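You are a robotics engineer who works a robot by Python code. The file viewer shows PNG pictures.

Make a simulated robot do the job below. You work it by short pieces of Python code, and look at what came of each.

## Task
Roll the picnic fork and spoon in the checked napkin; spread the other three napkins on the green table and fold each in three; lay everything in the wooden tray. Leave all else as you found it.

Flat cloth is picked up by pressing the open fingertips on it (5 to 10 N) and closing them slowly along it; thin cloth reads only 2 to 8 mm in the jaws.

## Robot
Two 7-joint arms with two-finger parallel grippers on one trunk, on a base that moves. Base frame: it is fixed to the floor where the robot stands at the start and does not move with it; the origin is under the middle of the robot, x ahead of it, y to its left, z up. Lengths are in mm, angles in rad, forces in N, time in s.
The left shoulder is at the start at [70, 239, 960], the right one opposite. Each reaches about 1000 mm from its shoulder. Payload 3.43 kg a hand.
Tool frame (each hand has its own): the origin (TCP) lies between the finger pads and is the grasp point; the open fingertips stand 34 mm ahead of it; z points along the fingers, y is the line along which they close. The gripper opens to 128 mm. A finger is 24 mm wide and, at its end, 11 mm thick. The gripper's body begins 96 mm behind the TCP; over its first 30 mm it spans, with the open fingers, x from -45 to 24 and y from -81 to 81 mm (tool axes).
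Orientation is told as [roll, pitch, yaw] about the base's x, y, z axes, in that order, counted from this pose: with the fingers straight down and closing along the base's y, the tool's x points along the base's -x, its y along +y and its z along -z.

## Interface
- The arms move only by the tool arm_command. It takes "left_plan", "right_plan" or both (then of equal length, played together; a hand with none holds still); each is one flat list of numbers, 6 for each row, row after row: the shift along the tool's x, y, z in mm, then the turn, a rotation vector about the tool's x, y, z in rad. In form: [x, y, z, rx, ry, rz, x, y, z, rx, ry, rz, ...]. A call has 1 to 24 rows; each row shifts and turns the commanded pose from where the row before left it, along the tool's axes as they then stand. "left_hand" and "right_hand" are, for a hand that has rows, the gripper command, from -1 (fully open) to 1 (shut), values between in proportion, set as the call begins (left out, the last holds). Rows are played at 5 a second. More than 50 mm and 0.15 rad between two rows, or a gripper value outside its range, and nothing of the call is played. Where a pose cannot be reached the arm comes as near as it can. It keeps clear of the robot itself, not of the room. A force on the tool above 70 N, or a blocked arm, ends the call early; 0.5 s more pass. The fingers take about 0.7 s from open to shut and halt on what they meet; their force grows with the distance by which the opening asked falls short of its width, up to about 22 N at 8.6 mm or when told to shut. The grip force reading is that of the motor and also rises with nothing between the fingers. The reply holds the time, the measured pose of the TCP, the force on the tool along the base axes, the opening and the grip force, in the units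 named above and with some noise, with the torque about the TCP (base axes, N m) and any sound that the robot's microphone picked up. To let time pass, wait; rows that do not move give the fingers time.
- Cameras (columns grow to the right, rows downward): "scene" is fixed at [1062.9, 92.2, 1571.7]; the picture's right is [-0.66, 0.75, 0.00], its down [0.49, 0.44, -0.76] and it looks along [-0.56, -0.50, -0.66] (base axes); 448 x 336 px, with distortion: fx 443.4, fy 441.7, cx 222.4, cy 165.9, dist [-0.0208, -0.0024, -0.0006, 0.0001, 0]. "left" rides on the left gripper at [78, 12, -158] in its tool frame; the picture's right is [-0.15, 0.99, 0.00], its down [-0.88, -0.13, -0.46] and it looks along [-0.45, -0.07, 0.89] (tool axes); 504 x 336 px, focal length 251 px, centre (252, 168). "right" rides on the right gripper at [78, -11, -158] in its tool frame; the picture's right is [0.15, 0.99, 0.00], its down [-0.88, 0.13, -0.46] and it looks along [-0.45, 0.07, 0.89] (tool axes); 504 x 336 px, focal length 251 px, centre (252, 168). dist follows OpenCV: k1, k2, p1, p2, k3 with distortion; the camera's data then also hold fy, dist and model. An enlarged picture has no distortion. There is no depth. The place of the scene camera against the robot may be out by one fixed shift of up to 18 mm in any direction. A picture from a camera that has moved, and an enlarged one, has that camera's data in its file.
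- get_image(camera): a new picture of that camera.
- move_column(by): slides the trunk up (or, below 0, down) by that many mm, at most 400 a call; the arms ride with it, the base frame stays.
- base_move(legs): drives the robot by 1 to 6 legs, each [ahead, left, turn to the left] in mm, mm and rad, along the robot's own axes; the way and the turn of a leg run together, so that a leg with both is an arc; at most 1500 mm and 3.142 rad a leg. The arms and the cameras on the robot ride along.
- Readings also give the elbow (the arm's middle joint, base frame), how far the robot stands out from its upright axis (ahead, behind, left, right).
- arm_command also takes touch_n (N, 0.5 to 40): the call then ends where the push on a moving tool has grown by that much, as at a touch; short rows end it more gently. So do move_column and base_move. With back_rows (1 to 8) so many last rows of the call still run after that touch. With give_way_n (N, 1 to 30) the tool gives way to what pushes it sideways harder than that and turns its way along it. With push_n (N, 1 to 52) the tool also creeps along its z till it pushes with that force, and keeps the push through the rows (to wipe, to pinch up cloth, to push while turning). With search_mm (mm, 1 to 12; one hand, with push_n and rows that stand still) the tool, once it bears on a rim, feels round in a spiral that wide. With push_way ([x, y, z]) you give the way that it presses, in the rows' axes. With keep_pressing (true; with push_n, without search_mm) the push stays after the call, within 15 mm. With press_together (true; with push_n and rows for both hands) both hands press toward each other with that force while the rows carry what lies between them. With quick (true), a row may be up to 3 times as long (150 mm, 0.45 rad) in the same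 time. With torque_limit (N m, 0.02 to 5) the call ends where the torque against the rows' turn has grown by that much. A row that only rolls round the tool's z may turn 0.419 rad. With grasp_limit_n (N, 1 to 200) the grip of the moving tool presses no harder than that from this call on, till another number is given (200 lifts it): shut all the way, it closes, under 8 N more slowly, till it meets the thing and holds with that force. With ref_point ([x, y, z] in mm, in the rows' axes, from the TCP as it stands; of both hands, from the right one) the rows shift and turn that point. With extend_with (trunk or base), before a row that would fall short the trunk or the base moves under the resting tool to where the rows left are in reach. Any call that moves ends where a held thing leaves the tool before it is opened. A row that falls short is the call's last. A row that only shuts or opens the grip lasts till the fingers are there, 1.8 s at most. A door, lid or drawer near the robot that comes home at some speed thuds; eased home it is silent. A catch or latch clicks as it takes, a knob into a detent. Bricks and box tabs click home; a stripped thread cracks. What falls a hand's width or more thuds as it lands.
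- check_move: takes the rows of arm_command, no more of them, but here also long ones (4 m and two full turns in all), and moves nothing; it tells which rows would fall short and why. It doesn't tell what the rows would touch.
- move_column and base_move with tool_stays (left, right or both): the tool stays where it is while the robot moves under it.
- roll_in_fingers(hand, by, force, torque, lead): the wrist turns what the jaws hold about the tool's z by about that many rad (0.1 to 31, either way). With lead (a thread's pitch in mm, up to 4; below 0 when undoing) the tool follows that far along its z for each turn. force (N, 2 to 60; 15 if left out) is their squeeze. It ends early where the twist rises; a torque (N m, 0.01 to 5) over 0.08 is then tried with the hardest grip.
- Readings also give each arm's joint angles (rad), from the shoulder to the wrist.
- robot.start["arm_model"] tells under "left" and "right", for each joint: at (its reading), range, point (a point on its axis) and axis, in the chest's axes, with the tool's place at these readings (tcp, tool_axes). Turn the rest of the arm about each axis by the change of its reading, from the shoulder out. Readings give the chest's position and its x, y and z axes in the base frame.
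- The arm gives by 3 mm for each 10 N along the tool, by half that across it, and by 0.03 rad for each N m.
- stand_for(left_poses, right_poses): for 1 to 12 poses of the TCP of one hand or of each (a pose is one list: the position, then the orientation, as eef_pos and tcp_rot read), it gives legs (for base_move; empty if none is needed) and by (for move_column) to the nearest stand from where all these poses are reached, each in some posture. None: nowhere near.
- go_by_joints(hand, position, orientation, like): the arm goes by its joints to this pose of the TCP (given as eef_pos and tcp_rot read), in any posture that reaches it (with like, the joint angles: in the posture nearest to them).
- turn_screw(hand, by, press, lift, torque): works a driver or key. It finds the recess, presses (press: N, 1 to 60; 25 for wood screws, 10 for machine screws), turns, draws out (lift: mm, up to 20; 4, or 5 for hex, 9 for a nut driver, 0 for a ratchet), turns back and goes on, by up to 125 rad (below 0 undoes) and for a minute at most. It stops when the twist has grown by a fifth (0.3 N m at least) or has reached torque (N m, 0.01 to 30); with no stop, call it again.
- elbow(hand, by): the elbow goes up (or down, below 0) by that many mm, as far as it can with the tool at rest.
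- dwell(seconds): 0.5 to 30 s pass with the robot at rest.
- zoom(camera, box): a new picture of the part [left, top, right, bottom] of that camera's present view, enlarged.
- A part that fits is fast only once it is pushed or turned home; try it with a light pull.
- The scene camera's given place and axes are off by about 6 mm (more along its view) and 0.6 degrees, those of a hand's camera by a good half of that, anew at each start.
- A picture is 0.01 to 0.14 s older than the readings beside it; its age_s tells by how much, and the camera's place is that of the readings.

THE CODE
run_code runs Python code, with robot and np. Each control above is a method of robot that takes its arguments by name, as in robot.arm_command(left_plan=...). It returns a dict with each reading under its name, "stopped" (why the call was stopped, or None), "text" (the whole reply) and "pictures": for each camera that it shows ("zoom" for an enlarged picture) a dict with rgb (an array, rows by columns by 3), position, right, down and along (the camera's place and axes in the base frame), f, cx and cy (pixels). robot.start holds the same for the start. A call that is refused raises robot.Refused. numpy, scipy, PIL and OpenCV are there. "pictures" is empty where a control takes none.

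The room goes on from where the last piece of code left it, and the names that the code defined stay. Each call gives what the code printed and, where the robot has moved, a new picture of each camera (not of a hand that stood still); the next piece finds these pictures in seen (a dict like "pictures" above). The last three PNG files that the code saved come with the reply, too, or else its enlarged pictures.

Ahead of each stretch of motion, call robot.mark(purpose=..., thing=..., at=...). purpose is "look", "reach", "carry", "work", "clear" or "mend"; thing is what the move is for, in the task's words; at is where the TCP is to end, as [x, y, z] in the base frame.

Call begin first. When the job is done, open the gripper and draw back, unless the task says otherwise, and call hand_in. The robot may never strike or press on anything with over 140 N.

Request:
begin()

```text
The code runs in /workdir/runs/start0.
time_s: 0.0
left_eef_pos: [522.3, -22.8, 1104.6]
left_tcp_rot: [0.002, 0.002, 0.0]
left_wrist_force: [0.0, 0.0, 0.0]
left_wrist_torque: [0.0, 0.0, 0.0]
left_width: 128.1
left_gripper_force: 0.1
left_joint angles: [2.416, 0.147, -1.805, 1.332, -0.744, 1.698, -2.004]
left_elbow: [360.0, 270.0, 1275.0]
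right_eef_pos: [355.5, -466.4, 1056.6]
right_tcp_rot: [0.002, 0.002, 0.002]
right_wrist_force: [0.0, 0.0, 0.0]
right_wrist_torque: [0.0, 0.0, 0.0]
right_width: 128.1
right_gripper_force: 0.1
right_joint angles: [0.192, 2.14, 0.312, 1.939, -0.841, 1.787, -2.655]
right_elbow: [55.0, -595.0, 1201.0]
trunk travel left (down, up): [-440.0, 500.0]
robot x, y, heading: [0.4, -1.2, -0.0]
stands out: [570.0, 300.0, 350.0, 680.0]
chest position: [2.6, -1.7, 959.5]
chest axes: [[1.0, 0.0001, -0.0027], [-0.0001, 1.0, 0.0018], [0.0027, -0.0018, 1.0]]
at 0 s; pictures: scene, right, left
```

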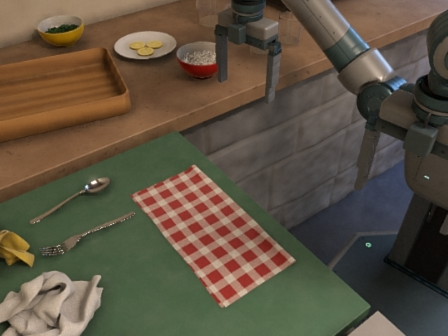

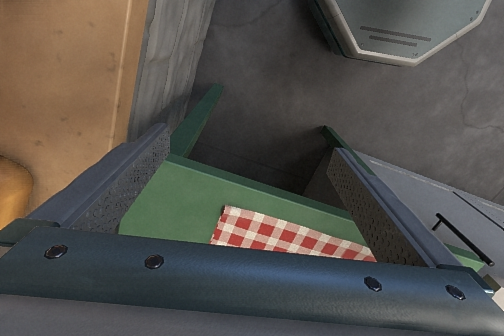

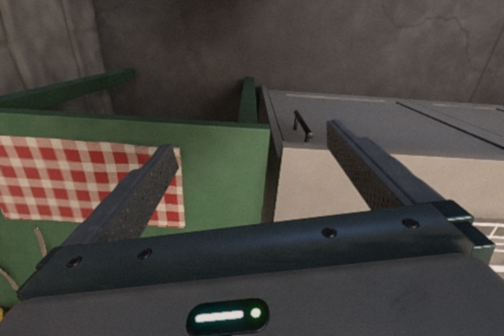

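```python
import json, time
from PIL import Image
s=robot.start
for k,v in s.items():
    if k=='pictures':
        for c,p in v.items():
            print(c,{kk:(vv if kk!='rgb' else vv.shape) for kk,vv in p.items()})
    else: print(k,v)
z1=robot.zoom(camera='scene',box=[0,168,224,336])
z2=robot.zoom(camera='scene',box=[0,0,224,168])
z3=robot.zoom(camera='scene',box=[110,150,358,336])
print({kk:(vv if kk!='rgb' else vv.shape) for kk,vv in z1['pictures']['zoom'].items()})
```

```text
stopped None
text time_s: 0.0
left_eef_pos: [522.3, -22.8, 1104.6]
left_tcp_rot: [0.002, 0.002, 0.0]
left_wrist_force: [0.0, 0.0, 0.0]
left_wrist_torque: [0.0, 0.0, 0.0]
left_width: 128.1
left_gripper_force: 0.1
left_joint angles: [2.416, 0.147, -1.805, 1.332, -0.744, 1.698, -2.004]
left_elbow: [360.0, 270.0, 1275.0]
right_eef_pos: [355.5, -466.4, 1056.6]
right_tcp_rot: [0.002, 0.002, 0.002]
right_wrist_force: [0.0, 0.0, 0.0]
right_wrist_torque: [0.0, 0.0, 0.0]
right_width: 128.1
right_gripper_force: 0.1
right_joint angles: [0.192, 2.14, 0.312, 1.939, -0.841, 1.787, -2.655]
right_elbow: [55.0, -595.0, 1201.0]
trunk travel left (down, up): [-440.0, 500.0]
robot x, y, heading: [0.4, -1.2, -0.0]
stands out: [570.0, 300.0, 350.0, 680.0]
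chest position: [2.6, -1.7, 959.5]
chest axes: [[1.0, 0.0001, -0.0027], [-0.0001, 1.0, 0.0018], [0.0027, -0.0018, 1.0]]
time_s 0.0
left_eef_pos [522.3, -22.8, 1104.6]
left_tcp_rot [0.002, 0.002, 0.0]
left_wrist_force [0.0, 0.0, 0.0]
left_wrist_torque [0.0, 0.0, 0.0]
left_width 128.1
left_gripper_force 0.1
left_joint angles [2.416, 0.147, -1.805, 1.332, -0.744, 1.698, -2.004]
left_elbow [360.0, 270.0, 1275.0]
right_eef_pos [355.5, -466.4, 1056.6]
right_tcp_rot [0.002, 0.002, 0.002]
right_wrist_force [0.0, 0.0, 0.0]
right_wrist_torque [0.0, 0.0, 0.0]
right_width 128.1
right_gripper_force 0.1
right_joint angles [0.192, 2.14, 0.312, 1.939, -0.841, 1.787, -2.655]
right_elbow [55.0, -595.0, 1201.0]
trunk travel left (down, up) [-440.0, 500.0]
robot x, y, heading [0.4, -1.2, -0.0]
stands out [570.0, 300.0, 350.0, 680.0]
chest position [2.6, -1.7, 959.5]
chest axes [[1.0, 0.0001, -0.0027], [-0.0001, 1.0, 0.0018], [0.0027, -0.0018, 1.0]]
scene {'position': array([1062.9,   92.2, 1571.7]), 'right': array([-0.6643,  0.7475,  0.    ]), 'down': array([ 0.4898,  0.4353, -0.7554]), 'along': array([-0.5646, -0.5018, -0.6553]), 'f': 443.4, 'cx': 222.4, 'cy': 165.9, 'fy': 441.7, 'dist': array([-0.0208, -0.0024, -0.0006,  0.0001,  0.    ]), 'model': 'radial', 'age_s': 0.039, 'rgb': (336, 448, 3)}
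right {'position': array([ 278.8, -477.9, 1215.1]), 'right': array([-0.1486,  0.9888,  0.004 ]), 'down': array([0.8812, 0.1306, 0.4544]), 'along': array([ 0.4488,  0.0711, -0.8909]), 'f': 251.4, 'cx': 252.0, 'cy': 168.0, 'age_s': 0.034, 'rgb': (336, 504, 3)}
left {'position': array([ 445.8,  -11.8, 1263.9]), 'right': array([0.1448, 0.9894, 0.0023]), 'down': array([ 0.8816, -0.13  ,  0.4537]), 'along': array([ 0.4492, -0.0637, -0.8911]), 'f': 251.4, 'cx': 252.0, 'cy': 168.0, 'age_s': 0.032, 'rgb': (336, 504, 3)}
arm_model {'left': {'at': [2.41571, 0.14591, -1.80519, 1.33081, -0.74421, 1.69855, -2.00311], 'range': [[-1.15192, 2.96706], [-0.40143, 2.56563], [-2.56563, 2.56563], [0.03491, 2.51327], [-2.86234, 2.86234], [-2.00713, 2.00713], [-3.00197, 3.00197]], 'point': [[67.4, 165.0, 0.2], [67.4, 241.2, 0.1], [151.5, 260.0, 95.4], [356.6, 272.6, 316.2], [420.1, 187.8, 354.3], [515.2, -18.2, 384.4], [515.5, -18.3, 329.4]], 'axis': [[0.0, -1.0, 0.0018], [-0.7497, 0.0012, 0.6618], [-0.6548, -0.1467, -0.7415], [0.7068, 0.2287, -0.6694], [-0.4157, 0.9, -0.1315], [0.9077, 0.4196, 0.0028], [-0.0042, 0.0025, 1.0]], 'slides': [False, False, False, False, False, False, False], 'tcp': [516.2, -18.8, 148.4], 'tool_axes': [[-1.0, -0.0007, -0.0042], [-0.0007, 1.0, -0.0025], [0.0042, -0.0025, -1.0]]}, 'right': {'at': [0.19234, 2.14012, 0.31189, 1.93889, -0.84195, 1.78739, -2.65517], 'range': [[-1.15192, 2.96706], [-0.40143, 2.56563], [-2.56563, 2.56563], [0.03491, 2.51327], [-2.86234, 2.86234], [-2.00713, 2.00713], [-3.00197, 3.00197]], 'point': [[67.4, -161.6, 0.8], [67.4, -237.7, 1.0], [54.0, -345.8, 69.1], [51.5, -592.7, 242.5], [151.5, -567.1, 287.2], [348.8, -462.3, 337.0], [349.0, -462.3, 282.0]], 'axis': [[0.0, -1.0, 0.0018], [-0.981, -0.0003, -0.1939], [-0.1045, -0.8413, 0.5303],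 [-0.4565, 0.5143, 0.726], [0.862, 0.4579, 0.2177], [-0.4685, 0.8834, -0.0031], [0.0039, -0.0014, -1.0]], 'slides': [False, False, False, False, False, False, False], 'tcp': [349.7, -462.6, 101.0], 'tool_axes': [[-1.0, -0.0011, -0.0039], [-0.0011, 1.0, -0.0014], [0.0039, -0.0014, -1.0]]}}
{'position': array([1062.9,   92.2, 1571.7]), 'right': array([-0.6643,  0.7475,  0.    ]), 'down': array([ 0.4898,  0.4353, -0.7554]), 'along': array([-0.5646, -0.5018, -0.6553]), 'f': 865.8, 'cx': 441.6, 'cy': -4.2, 'age_s': 0.039, 'rgb': (333, 448, 3)}
at 0 s; pictures: 002_zoom.png, 003_zoom.png, 004_zoom.png
```

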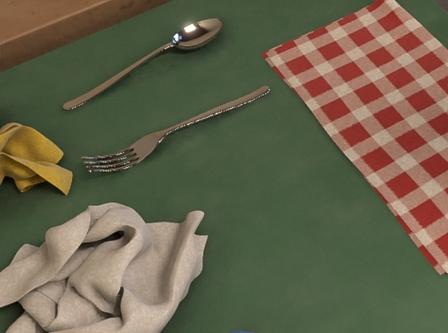

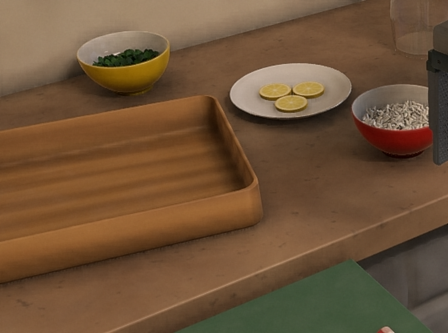

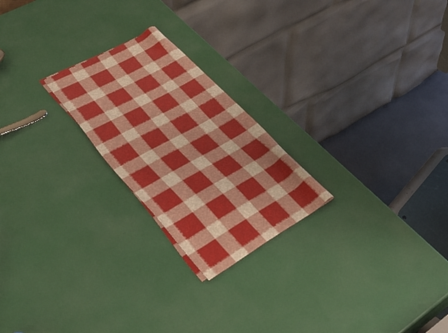

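```python
import cv2
from scipy.spatial.transform import Rotation as Rot
def ray(p,u,v):
    fx=p['f']; fy=p.get('fy',fx)
    if 'dist' in p and p['dist'] is not None:
        K=np.array([[fx,0,p['cx']],[0,fy,p['cy']],[0,0,1.]])
        x,y=cv2.undistortPoints(np.array([[[u,v]]],float),K,np.array(p['dist'],float))[0,0]
    else:
        x=(u-p['cx'])/fx; y=(v-p['cy'])/fy
    d=np.array(p['along'])+x*np.array(p['right'])+y*np.array(p['down'])
    return np.array(p['position'],float),d/np.linalg.norm(d)
def onz(p,u,v,z):
    o,d=ray(p,u,v); return o+d*(z-o[2])/d[2]
def proj(p,P):
    P=np.atleast_2d(np.array(P,float))-np.array(p['position'])
    x=P@np.array(p['right']);y=P@np.array(p['down']);z=P@np.array(p['along'])
    x=x/z;y=y/z
    if 'dist' in p and p['dist'] is not None:
        k1,k2,p1,p2,k3=p['dist'];r2=x*x+y*y
        c=1+k1*r2+k2*r2*r2+k3*r2**3
        x,y=x*c+2*p1*x*y+p2*(r2+2*x*x), y*c+p1*(r2+2*y*y)+2*p2*x*y
    return np.stack([p['f']*x+p['cx'],p.get('fy',p['f'])*y+p['cy']],1)
def tri(*obs):
    A=np.zeros((3,3));b=np.zeros(3);rs=[]
    for p,u,v in obs:
        o,d=ray(p,u,v);M=np.eye(3)-np.outer(d,d);A+=M;b+=M@o;rs.append((o,M))
    X=np.linalg.solve(A,b)
    return X,[float(np.linalg.norm(M@(X-o))) for o,M in rs]
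def zoom(cam,box):
    return robot.zoom(camera=cam,box=list(box))['pictures']['zoom']
def save(p,name,scale=1):
    im=Image.fromarray(p['rgb'] if isinstance(p,dict) else p)
    if scale!=1: im=im.resize((int(im.width*scale),int(im.height*scale)),Image.LANCZOS)
    im.save(name)
S0=s['pictures']
zl=zoom('left',[0,90,300,290]); zr=zoom('right',[110,130,410,330]); 
save(zl,'a.png',2);save(zr,'b.png',2)
zs=z3['pictures']['zoom'];save(zs,'c.png',2)
print(zl['rgb'].shape,zr['rgb'].shape)
```

```text
(336, 504, 3) (336, 504, 3)
at 0 s; pictures: a.png, b.png, c.png
```

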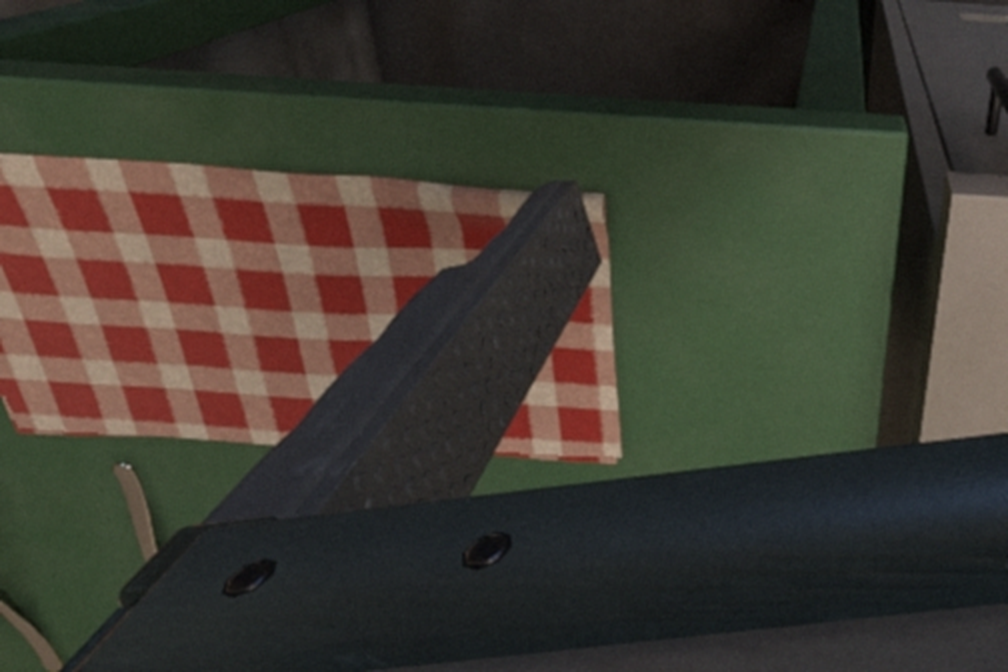

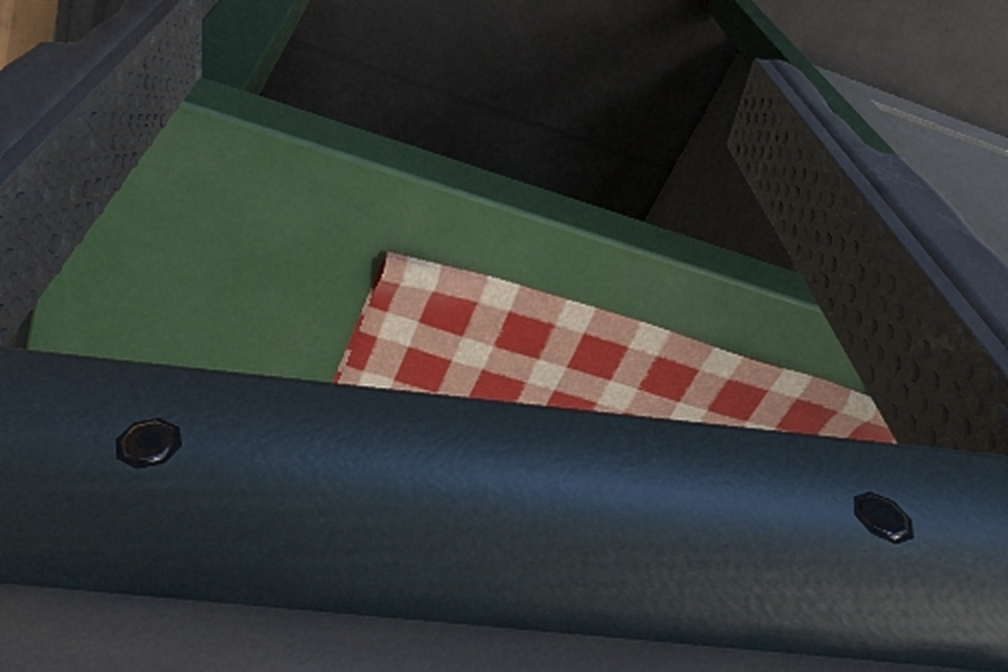

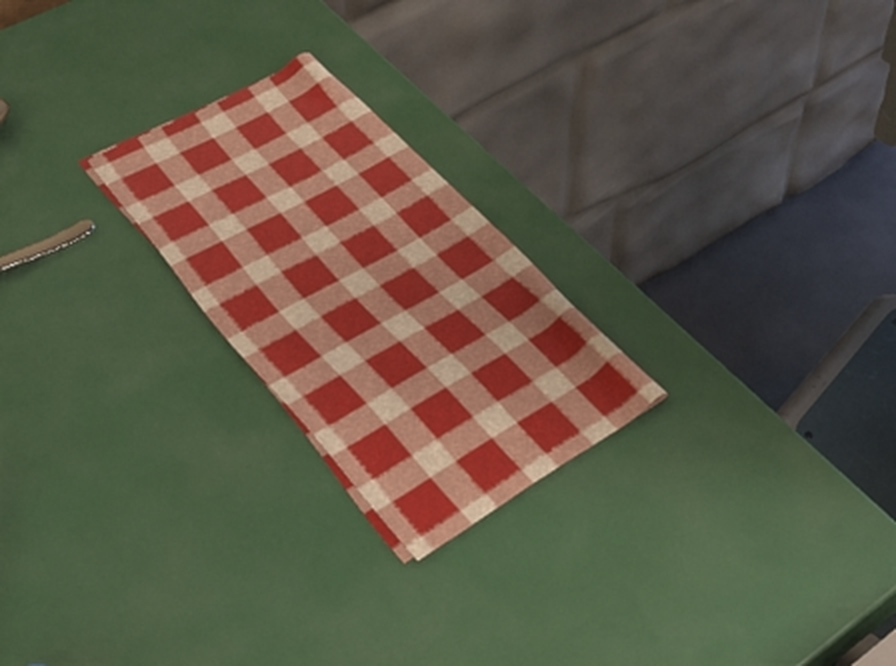

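```python
def h(u,v,k=2): return ((u+0.5)/k-0.5,(v+0.5)/k-0.5)
A=tri((zs,*h(666,396)),(zl,*h(604,195)));print('near-left',A)
B=tri((zs,*h(410,562)),(zl,*h(618,462)));print('far-left',B)
C=tri((zs,*h(305,53)),(zr,*h(386,253)));print('near-right',C)
D=tri((zs,*h(80,162)),(zl,*h(17,432)));print('far-right',D)
print('fork end',tri((zs,*h(93,226)),(zl,*h(123,466))))
print('table corner NL',tri((S0['scene'],370,307),(zl,*h(906,131))))
print('table corner NR',tri((S0['scene'],177,131),(S0['right'],166,160)))
```

```text
near-left (array([ 584.03443181, -149.09608886,  882.81276392]), [1.5354947364396718, 1.5354947364397131])
far-left (array([ 747.82152076, -187.42661889,  879.94680028]), [1.8455414956915082, 1.8455414956914935])
near-right (array([ 515.58279488, -484.78870957,  887.44220488]), [0.18294139645257818, 0.18294139645260116])
far-right (array([ 677.63231781, -522.1459862 ,  879.74046406]), [1.0189125621971935, 1.0189125621971824])
fork end (array([ 708.03958466, -472.88182996,  881.70715986]), [0.653646399818023, 0.6536463998178819])
table corner NL (array([575.30419347,   1.90153884, 875.57369952]), [3.5224758321369825, 3.522475832136973])
table corner NR (array([ 454.41944927, -586.74606822,  894.69158305]), [13.968514512655592, 13.968514512655661])
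at 0 s; pictures: none, as the robot has not moved
```

```python
from PIL import ImageDraw
def topview(p,z,x0,x1,y0,y1,res=1.0,grid=50,name=None,marks=()):
    # image: up = +x, left = +y
    xs=np.arange(x1,x0,-res);ys=np.arange(y1,y0,-res)
    X,Y=np.meshgrid(xs,ys,indexing='ij')
    P=np.stack([X.ravel(),Y.ravel(),np.full(X.size,z)],1)
    uv=proj(p,P).astype(np.float32)
    zz=(P-np.array(p['position']))@np.array(p['along'])
    uv[zz<=0]=-10
    im=cv2.remap(np.ascontiguousarray(p['rgb']),uv[:,0].reshape(X.shape),uv[:,1].reshape(X.shape),cv2.INTER_CUBIC)
    if name is None: return im
    return drawgrid(im,x0,x1,y0,y1,res,grid,name,marks)
def drawgrid(im,x0,x1,y0,y1,res,grid,name,marks=()):
    I=Image.fromarray(im).convert('RGBA');O=Image.new('RGBA',I.size,(0,0,0,0));d=ImageDraw.Draw(O)
    if grid:
        for x in np.arange(np.ceil(x0/grid)*grid,x1,grid):
            r=(x1-x)/res;d.line([(0,r),(I.width,r)],fill=(255,255,255,60));d.text((2,r-10),str(int(x)),fill=(255,255,0,255))
        for y in np.arange(np.ceil(y0/grid)*grid,y1,grid):
            c=(y1-y)/res;d.line([(c,0),(c,I.height)],fill=(255,255,255,60));d.text((c+2,2),str(int(y)),fill=(0,255,255,255))
    for m in marks:
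        c=(y1-m[1])/res;r=(x1-m[0])/res;d.ellipse([c-3,r-3,c+3,r+3],outline=(255,0,255,255))
    I=Image.alpha_composite(I,O).convert('RGB');I.save(name);return np.array(I)
_=topview(S0['scene'],879,300,1200,-1300,150,1.3,100,'a.png')
```

```text
at 0 s; pictures: a.png
```

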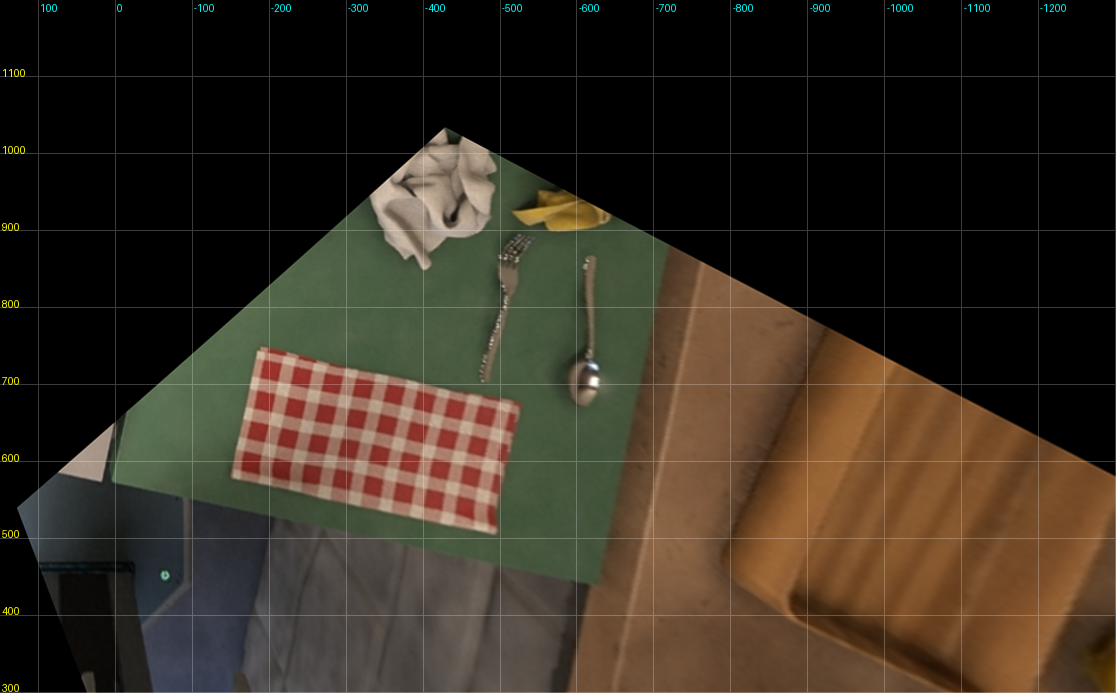

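```python
za=zoom('right',[0,0,300,200]); zb=zoom('scene',[60,30,260,180]); zc=zoom('right',[280,0,504,150])
save(za,'a.png',2);save(zb,'b.png',2);save(zc,'c.png',2)
```

```text
at 0 s; pictures: a.png, b.png, c.png
```

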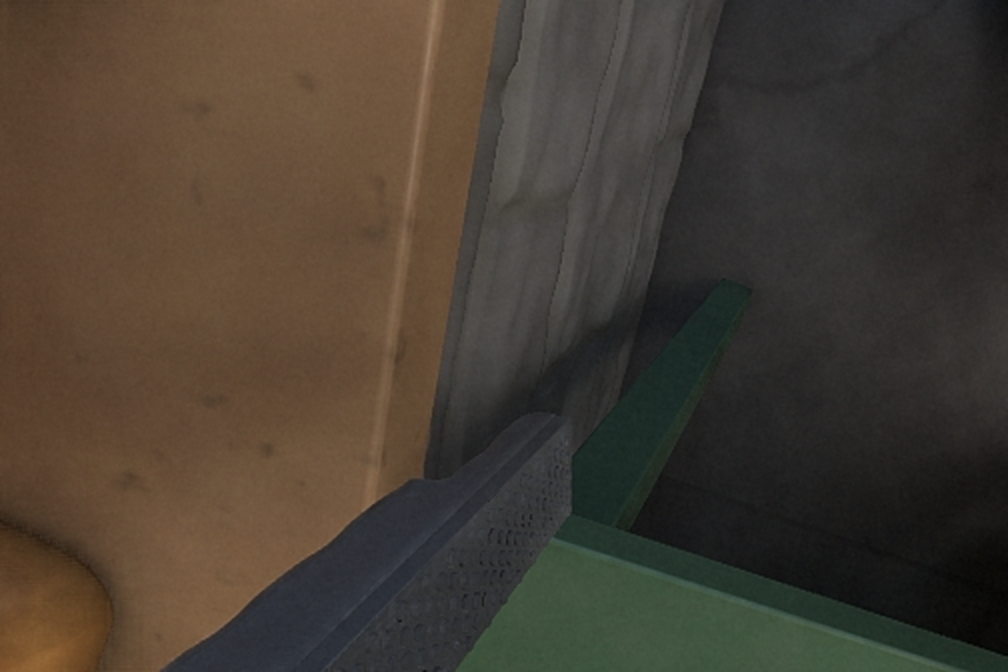

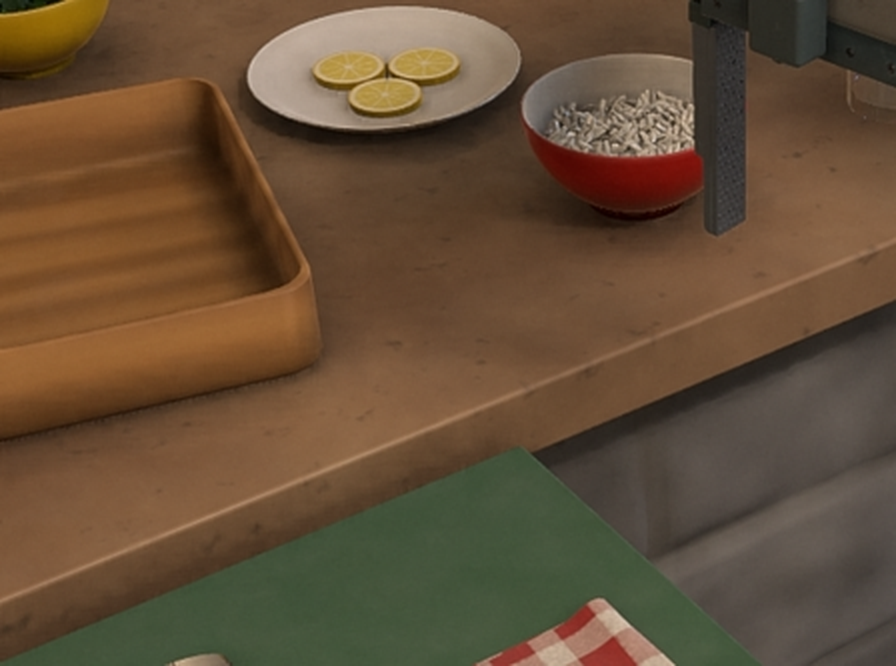

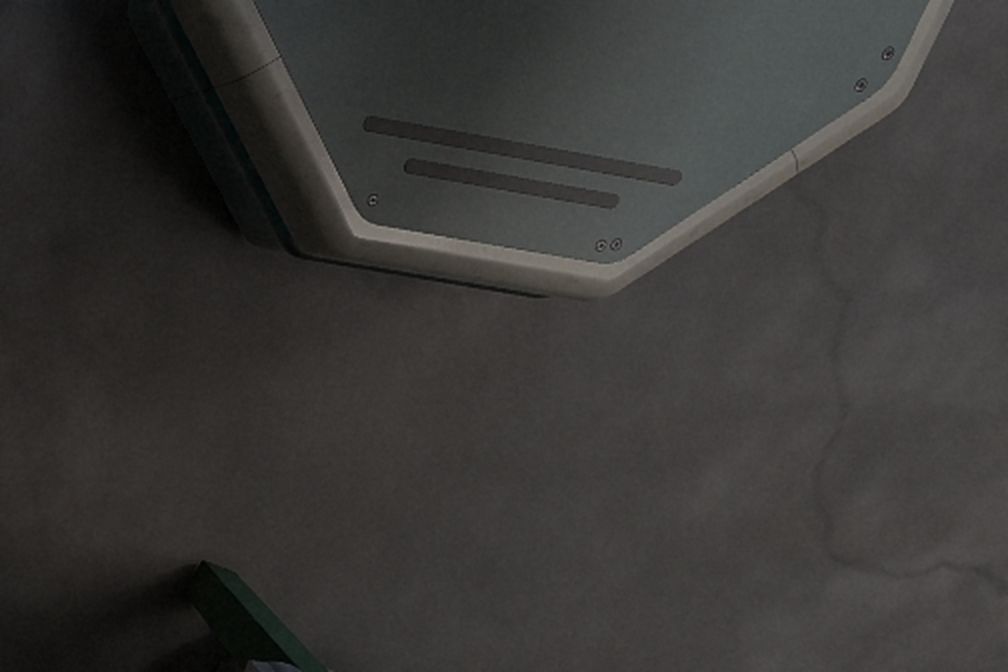

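```python
def plane(p,a,b):
    o,d1=ray(p,*a);_,d2=ray(p,*b);n=np.cross(d1,d2);n/=np.linalg.norm(n);return n,n@o
def line2(p1,a1,b1,p2,a2,b2,xs):
    n1,c1=plane(p1,a1,b1);n2,c2=plane(p2,a2,b2)
    return [np.linalg.solve(np.array([n1,n2,[1,0,0]]),[c1,c2,x]).round(1) for x in xs]
print('counter top edge',line2(za,h(437,0),h(371,495),zb,h(0,603),h(890,243),[200,400,600]))
print('counter lower edge',line2(za,h(497,0),h(424,478),zb,h(535,452),h(890,314),[200,400]))
print('table leg foot',onz(za,*h(722,280),0),onz(za,*h(751,290),0),onz(zc,*h(203,561),0))
print('wall foot',onz(za,*h(724,0),0),onz(za,*h(625,390),0))
for zz in (200,250,300):
  print(zz,[onz(zc,*h(*q),zz).round() for q in [(185,0),(320,255),(610,297),(905,100),(955,0)]])
print('table NR corner',onz(zb,*h(522,448),879),'NL',onz(zl,*h(906,131),879))
print('front edge',onz(zr,*h(185,103),879),onz(zr,*h(810,303),879),onz(zl,*h(0,74),879))
print('left edge',onz(zl,*h(877,445),879))
print('right edge',onz(zb,*h(0,655),879))
```

```text
counter top edge [array([ 200. , -595.1,  900.9]), array([ 400. , -639.5,  898.3]), array([ 600. , -683.9,  895.8])]
counter lower edge [array([ 200. , -599.3,  842.7]), array([ 400. , -637.5,  852.1])]
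table leg foot [ 480.70141034 -617.05253619    0.        ] [ 488.00638482 -576.28745921    0.        ] [600.10257925 -59.70515965   0.        ]
wall foot [ 157.95525913 -641.1475635     0.        ] [ 655.18165383 -744.31913066    0.        ]
200 [array([ 125., -264.,  200.]), array([ 280., -105.,  200.]), array([274., 147., 200.]), array([104., 312., 200.]), array([ 38., 313., 200.])]
250 [array([ 133., -274.,  250.]), array([ 280., -124.,  250.]), array([275., 116., 250.]), array([113., 273., 250.]), array([ 50., 274., 250.])]
300 [array([ 140., -285.,  300.]), array([ 280., -142.,  300.]), array([275.,  85., 300.]), array([122., 234., 300.]), array([ 62., 235., 300.])]
table NR corner [ 440.79293871 -622.29092585  879.        ] NL [574.69105706  -1.67133599 879.        ]
front edge [ 454.72206762 -580.10933741  879.        ] [ 520.89723925 -271.99602394  879.        ] [ 487.27458736 -409.30879745  879.        ]
left edge [758.76764727 -39.46597211 879.        ]
right edge [ 750.17600017 -695.25007895  879.        ]
at 0 s; pictures: none, as the robot has not moved
```

```python
TH=np.radians(-12.2); TO=np.array([508.,-312.,0]); ZT=879.
RT=Rot.from_euler('z',TH).as_matrix()
R0=np.diag([-1.,1,-1])
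def T2B(p): return TO+RT@np.array(p,float)
def B2T(p): return RT.T@(np.array(p,float)-TO)
def rpy2R(r): return Rot.from_euler('xyz',r).as_matrix()@R0
def R2rpy(R): return Rot.from_matrix(R@R0.T).as_euler('xyz')
def rot(ax,a): return Rot.from_euler(ax,a,degrees=True).as_matrix()
def ori(yaw=0,pitch=0,roll=0):
    "table-frame tool orientation (deg): yaw about z; pitch<0 fingers point along the hand's forward"
    return rot('z',yaw)@rot('y',pitch)@rot('x',roll)@R0
class St: pass
st=St(); st.last=dict(s); st.cmd={}
def meas(hd,r=None):
    r=r or st.last
    return B2T(r[hd+'_eef_pos']),RT.T@rpy2R(r[hd+'_tcp_rot'])
def sync(hd=None):
    for k in ([hd] if hd else ['left','right']): st.cmd[k]=meas(k)
sync()
def status(r=None):
    r=r or st.last
    for k in ('left','right'):
        p,R=meas(k,r);e=Rot.from_matrix(R@R0.T).as_euler('xyz',degrees=True)
        print(k[0].upper(),'T',p.round(1),'rpy',e.round(1),'w',r[k+'_width'],'F',np.round(RT.T@np.array(r[k+'_wrist_force']),1),'gf',r[k+'_gripper_force'],'elb',B2T(r[k+'_elbow']).round(),'q',np.round(r[k+'_joint angles'],2),'cmd-err',(st.cmd[k][0]-p).round(1))
    b=r['robot x, y, heading'];print('t',r['time_s'],'base T',B2T([b[0],b[1],0]).round()[:2],round(np.degrees(b[2]-TH),1),'chest z',r['chest position'][2],'stopped',r['stopped'])
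def upd(r):
    d=dict(st.last);d.update(r);st.last=d;return r
def rows_from(p0,R_0,poses):
    out=[];p,R=p0,R_0
    for q,Q in poses:
        out+=list(R.T@(np.array(q)-p))+list(Rot.from_matrix(R.T@Q).as_rotvec());p,R=np.array(q,float),Q
    return [float(x) for x in out]
def slerp(Ra,Rb,t): return Ra@Rot.from_rotvec(t*Rot.from_matrix(Ra.T@Rb).as_rotvec()).as_matrix()
def angle(Ra,Rb): return np.linalg.norm(Rot.from_matrix(Ra.T@Rb).as_rotvec())
def interp(ways,step=45,astep=0.135,smooth=0):
    """ways: {hand:[(p,R),...]} equal-length waypoint lists (without start) -> {hand:[poses]}"""
    W={k:[st.cmd[k]]+[(np.array(p,float),R) for p,R in v] for k,v in ways.items()}
    n=len(next(iter(W.values())))-1
    steps=step if hasattr(step,'__len__') else [step]*n
    out={k:[] for k in W}
    for i in range(n):
        m=1
        for k,w in W.items():
            m=max(m,int(np.ceil(np.linalg.norm(w[i+1][0]-w[i][0])/steps[i]-1e-6)),int(np.ceil(angle(w[i][1],w[i+1][1])/astep-1e-6)))
        for k,w in W.items():
            for j in range(1,m+1):
                t=j/m;out[k].append((w[i][0]*(1-t)+w[i+1][0]*t,slerp(w[i][1],w[i+1][1],t)))
    for _ in range(smooth):
        for k in out:
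            P=[st.cmd[k][0]]+[o[0] for o in out[k]]
            for j in range(1,len(P)-1): out[k][j-1]=((P[j-1]+2*P[j]+P[j+1])/4,out[k][j-1][1])
    return out
def gcmd(w): return float(np.clip(1-2*w/128.,-1,1))
def play(P,lw=None,rw=None,**kw):
    n=len(next(iter(P.values())));nc=int(np.ceil(n/24));sz=int(np.ceil(n/nc))
    for i in range(0,n,sz):
        a=dict(kw)
        for k in P:
            a[k+'_plan']=rows_from(*st.cmd[k],P[k][i:i+sz])
            w=lw if k=='left' else rw
            if w is not None and i==0: a[k+'_hand']=gcmd(w)
        r=upd(robot.arm_command(**a))
        for k in P: st.cmd[k]=P[k][i:i+sz][-1]
        if r['stopped'] or 'push_n' in kw:
            for k in P: sync(k)
            if r['stopped']: print('STOP:',r['stopped']);break
    return r
def go(L=None,R=None,step=45,astep=0.135,smooth=0,lw=None,rw=None,**kw):
    ways={}
    if L is not None: ways['left']=L
    if R is not None: ways['right']=R
    return play(interp(ways,step,astep,smooth),lw,rw,**kw)
def chk(L=None,R=None):
    a={}
    for k,w in (('left',L),('right',R)):
        if w is not None: a[k+'_plan']=rows_from(*st.cmd[k],w)
    r=robot.check_move(**a);print(r['text'] if 'text' in r else r);return r
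def mark(purpose,thing,atT): robot.mark(purpose=purpose,thing=thing,at=[float(x) for x in T2B(atT)])
def camT(p):
    q=dict(p);q['position']=B2T(p['position'])
    for k in ('right','down','along'): q[k]=RT.T@np.array(p[k])
    return q
def pic(cam): return camT(robot.get_image(camera=cam)['pictures'][cam])
def zoomT(cam,box): return camT(zoom(cam,box))
# own kinematics
AM=s['arm_model']
def fk(hd,q):
    m=AM[hd];R=np.eye(3);t=np.zeros(3);pts=[];axs=[]
    for i in range(7):
        a=np.array(m['axis'][i]);a=a/np.linalg.norm(a);c=np.array(m['point'][i])
        pts.append(R@c+t);axs.append(R@a)
        Ri=Rot.from_rotvec(a*(q[i]-m['at'][i])).as_matrix()
        t=t+R@(c-Ri@c);R=R@Ri
    return R@np.array(m['tcp'])+t,R@np.array(m['tool_axes']).T,np.array(pts),np.array(axs)
for hd in ('left','right'):
    p,R,pts,axs=fk(hd,np.zeros(7));print(hd,p.round(),'\n',R.round(2),'\n',np.c_[pts.round(),axs.round(2)])
status()
r=robot.stand_for(right_poses=[list(T2B([480,-200,940]))+[0,0,TH],list(T2B([60,-150,915]))+[0,0,TH]],left_poses=[list(T2B([480,150,940]))+[0,0,TH],list(T2B([60,150,915]))+[0,0,TH]]);print(r)
```

```text
left [   70.   239. -1001.] 
 [[-1.  0.  0.]
 [ 0.  1. -0.]
 [-0. -0. -1.]] 
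 [[  67.  165.    0.    0.   -1.    0.]
 [  67.  241.    0.    1.    0.    0.]
 [  68.  241. -128.   -0.    0.    1.]
 [ 101.  240. -428.   -0.   -1.    0.]
 [  69.  240. -536.   -0.    0.    1.]
 [  69.  240. -765.   -0.   -1.    0.]
 [  70.  240. -820.   -0.    0.    1.]]
right [   70.  -240. -1000.] 
 [[-1.  0.  0.]
 [ 0.  1. -0.]
 [-0. -0. -1.]] 
 [[  67. -162.    1.    0.   -1.    0.]
 [  67. -238.    1.   -1.    0.   -0.]
 [  68. -238. -127.    0.   -0.   -1.]
 [ 101. -238. -427.   -0.   -1.    0.]
 [  69. -239. -535.    0.   -0.   -1.]
 [  70. -239. -764.   -0.   -1.    0.]
 [  70. -239. -819.    0.   -0.   -1.]]
L T [ -47.1  285.7 1104.6] rpy [ 0.1  0.1 12.2] w 128.1 F [0. 0. 0.] gf 0.1 elb [-268.  538. 1275.] q [ 2.42  0.15 -1.8   1.33 -0.74  1.7  -2.  ] cmd-err [0. 0. 0.]
R T [-116.4 -183.1 1056.6] rpy [ 0.1  0.1 12.3] w 128.1 F [0. 0. 0.] gf 0.1 elb [-383. -372. 1201.] q [ 0.19  2.14  0.31  1.94 -0.84  1.79 -2.66] cmd-err [0. 0. 0.]
t 0.0 base T [-562.  197.] 12.2 chest z 959.5 stopped None
{'stopped': None, 'text': 'legs: [[300.0, -225.0, 0.0], [0.0, 0.0, -0.262]]\nby: 400.0', 'legs': [[300.0, -225.0, 0.0], [0.0, 0.0, -0.262]], 'by': 400.0, 'pictures': {}}
at 0 s; pictures: scene
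```

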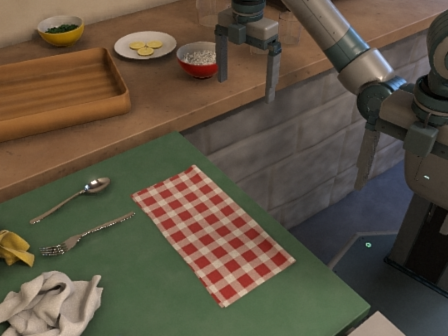

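```python
mark('look','the napkins and the wooden tray',[-47,286,1405])
r=upd(robot.move_column(by=300,tool_stays='right'));sync();status()
tg=([0,230,1400],ori(-25,-32))
chk(L=[tg])
```

```text
L T [ -46.3  285.5 1403.9] rpy [ 0.1  0.1 12.3] w 128.1 F [ 1.1  0.3 -0.1] gf 0.0 elb [-268.  538. 1574.] q [ 2.42  0.14 -1.81  1.33 -0.74  1.7  -2.  ] cmd-err [0. 0. 0.]
R T [-116.6 -183.2 1055.5] rpy [ 0.2  0.2 12.3] w 128.1 F [-0.1 -0.4  0.1] gf 0.1 elb [-343. -434. 1326.] q [ 0.31  1.74 -0.31  2.36 -1.45  1.46 -2.41] cmd-err [0. 0. 0.]
t 4.9 base T [-562.  197.] 12.2 chest z 1258.2 stopped None
every row is in reach
at 5 s; pictures: scene, left
```

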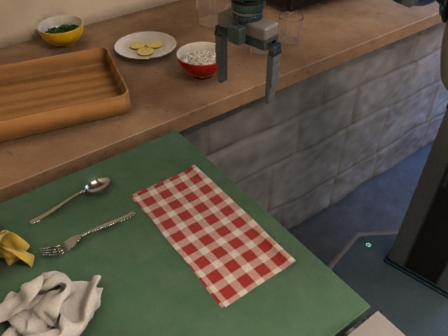

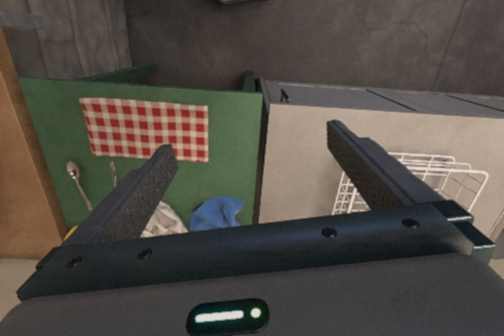

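```python
P1=camT(seen['left'])
tg=([0,200,1390],ori(-35,-28))
mark('look','the napkins and the wooden tray',tg[0])
r=go(L=[tg]);status()
P2=pic('left');save(P2,'a.png',2)
```

```text
L T [-7.000e-01  1.990e+02  1.391e+03] rpy [  0.1 -28.  -35. ] w 128.1 F [ 1.7 -1.7 -1.2] gf 0.0 elb [-245.  563. 1545.] q [ 2.31  0.19 -1.61  1.57 -1.12  1.26 -2.54] cmd-err [ 0.7  1.  -1. ]
R T [-116.5 -183.4 1056.1] rpy [ 0.2  0.2 12.3] w 128.1 F [-0.  -0.3 -0.4] gf 0.0 elb [-343. -434. 1327.] q [ 0.31  1.74 -0.31  2.36 -1.46  1.46 -2.41] cmd-err [-0.1  0.2 -0.6]
t 7.0 base T [-562.  197.] 12.2 chest z 1259.7 stopped None
at 7 s; pictures: scene, left, a.png
```

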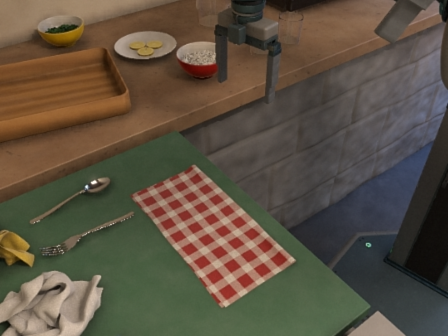

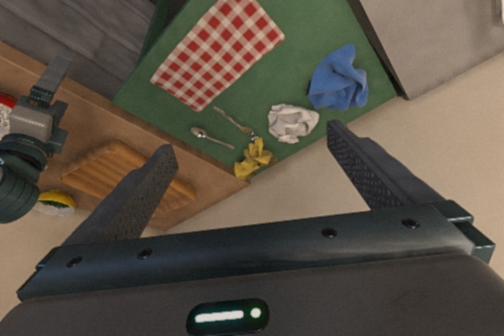

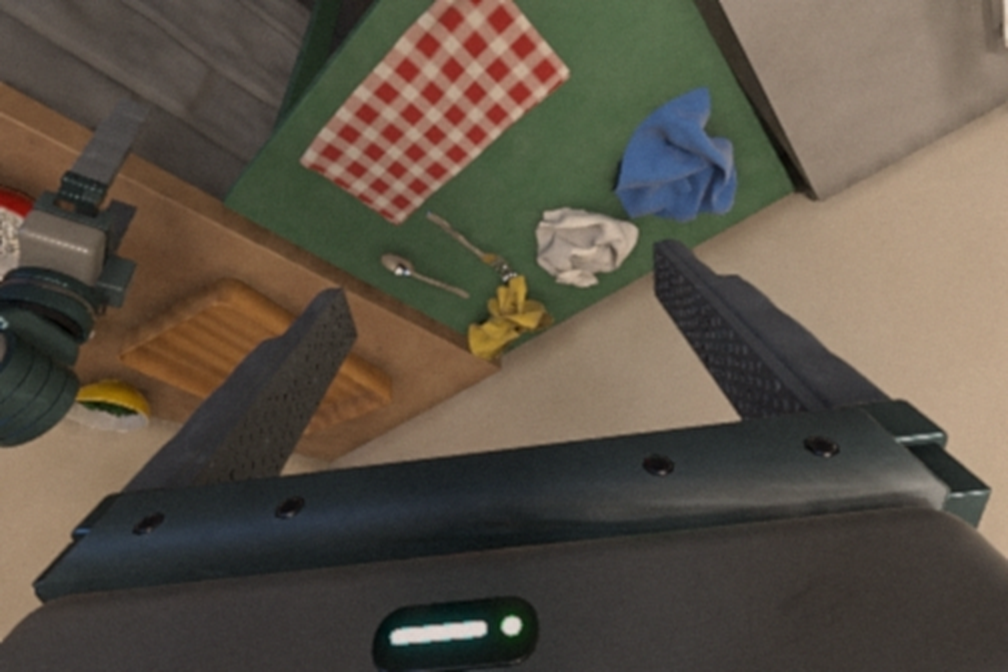

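```python
np.set_printoptions(suppress=True)
def mosaic(cam,z,x0,x1,y0,y1,res,name,tiles=2,grid=50,marks=()):
    p=pic(cam);H,W=p['rgb'].shape[:2]
    c=proj(p,[[x0,y0,z],[x0,y1,z],[x1,y0,z],[x1,y1,z]])
    l,t=np.maximum(c.min(0)-3,0);r_,b=np.minimum(c.max(0)+3,[W,H])
    im=topview(p,z,x0,x1,y0,y1,res)
    for i in range(tiles):
        for j in range(tiles):
            bx=[l+(r_-l)*i/tiles-3,t+(b-t)*j/tiles-3,l+(r_-l)*(i+1)/tiles+3,t+(b-t)*(j+1)/tiles+3]
            bx=[int(max(bx[0],0)),int(max(bx[1],0)),int(min(bx[2],W)),int(min(bx[3],H))]
            q=zoomT(cam,bx);a=topview(q,z,x0,x1,y0,y1,res)
            m=dict(q);m['rgb']=np.full_like(q['rgb'],255);m['rgb'][:2]=0;m['rgb'][-2:]=0;m['rgb'][:,:2]=0;m['rgb'][:,-2:]=0
            mk=topview(m,z,x0,x1,y0,y1,res)[...,0]>250
            im[mk]=a[mk]
    if name: drawgrid(im.copy(),x0,x1,y0,y1,res,grid,name,marks)
    return im
M0=mosaic('left',ZT,-50,720,-380,380,0.8,'a.png')
_=topview(P2,900,-200,750,-950,-250,1.0,50,'b.png')
z=zoomT('left',[220,30,400,190]);save(z,'c.png',2)
```

```text
at 7 s; pictures: a.png, b.png, c.png
```

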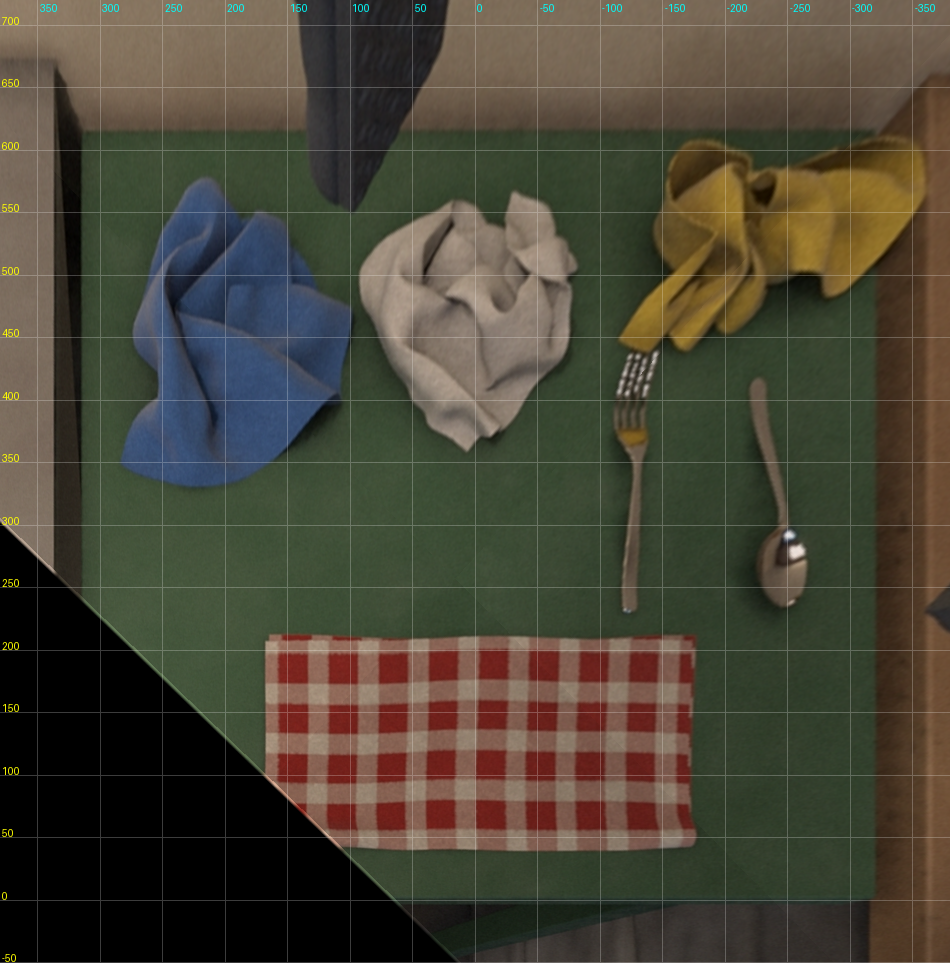

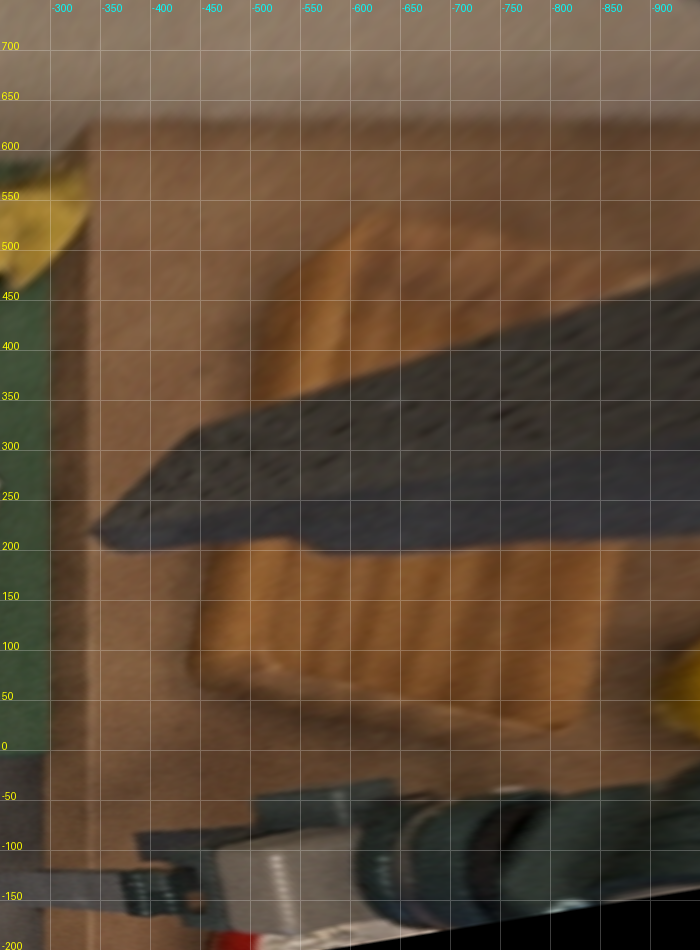

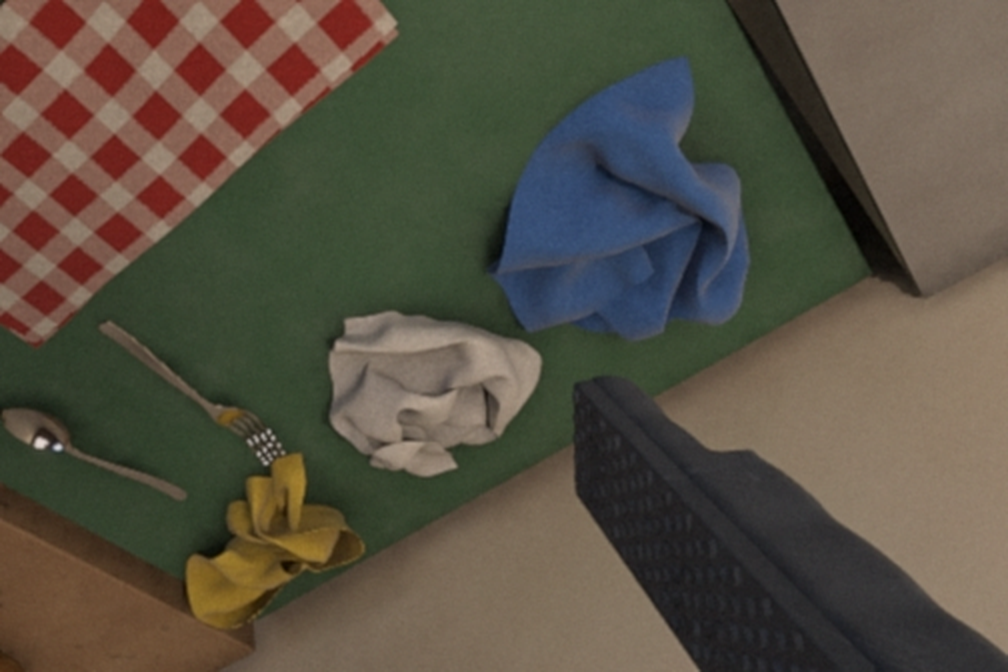

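```python
tg=([170,-125,1060],ori(0,0))
chk(R=[tg])
mark('reach','picnic fork',tg[0])
r=go(R=[tg]);status()
print(r['stands out'])
```

```text
every row is in reach
L T [  -0.5  200.2 1390.8] rpy [  0.  -28.2 -35.2] w 128.1 F [ 2.5 -1.7 -0.9] gf 0.0 elb [-246.  565. 1546.] q [ 2.31  0.2  -1.61  1.57 -1.12  1.26 -2.54] cmd-err [ 0.5 -0.2 -0.8]
R T [ 170.4 -124.  1062.5] rpy [-0.1 -0.3  0.1] w 128.1 F [-0.3 -0.3  0.6] gf 0.0 elb [-116. -297. 1225.] q [ 1.39  0.98 -1.16  1.46 -1.71  1.81 -2.49] cmd-err [-0.4 -1.  -2.5]
t 10.1 base T [-562.  197.] 12.2 chest z 1259.9 stopped None
[700.0, 300.0, 350.0, 660.0]
at 10 s; pictures: scene, right
```

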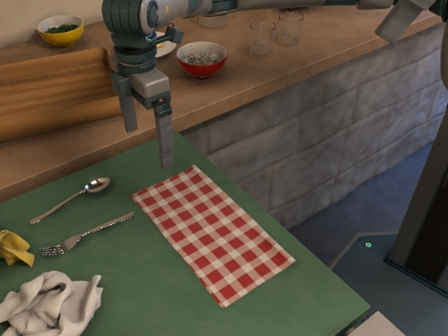

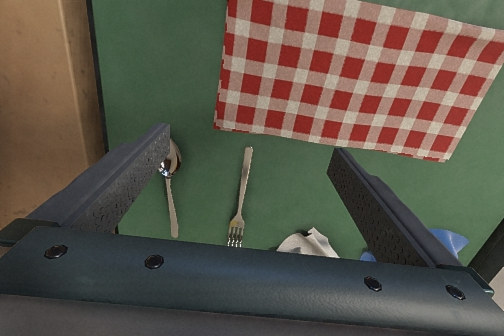

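```python
P3=pic('right')
M1=mosaic('right',ZT+3,20,480,-330,50,0.45,'a.png',grid=25)
Z3=zoomT('right',[140,110,300,250]);save(Z3,'b.png',2)
def base_to(u,v,hdg,**kw):
    b=st.last['robot x, y, heading'];h0=b[2]
    tgt=T2B([u,v,0]);d=Rot.from_euler('z',-h0).apply(tgt-np.array([b[0],b[1],0]))[:2]
    dth=np.radians(hdg)+TH-h0
    if abs(dth)>1e-3:
        S,C=np.sin(dth)/dth,(1-np.cos(dth))/dth
        d=np.linalg.solve(np.array([[S,-C],[C,S]]),d)
    r=upd(robot.base_move(legs=[[float(d[0]),float(d[1]),float(dth)]],**kw));sync();return r
mark('reach','picnic fork',st.cmd['right'][0])
r=base_to(-380,20,0,tool_stays='both');status();print(r['stands out'])
```

```text
L T [  -0.2  202.2 1390.8] rpy [ -0.2 -28.3 -35.1] w 128.1 F [ 1.5 -2.3 -0.6] gf 0.1 elb [-158.  583. 1499.] q [ 2.57  0.92 -1.56  2.24 -0.93  1.45 -2.34] cmd-err [0. 0. 0.]
R T [ 169.9 -122.5 1063.5] rpy [-0.1 -0.3 -0.1] w 128.1 F [-0.2 -0.   0.4] gf 0.1 elb [  60. -428. 1201.] q [ 1.38  0.58 -1.19  1.96 -1.63  1.88 -1.8 ] cmd-err [0. 0. 0.]
t 16.3 base T [-378.   25.] -0.2 chest z 1259.2 stopped None
[600.0, 300.0, 630.0, 530.0]
at 16 s; pictures: scene, a.png, b.png
```

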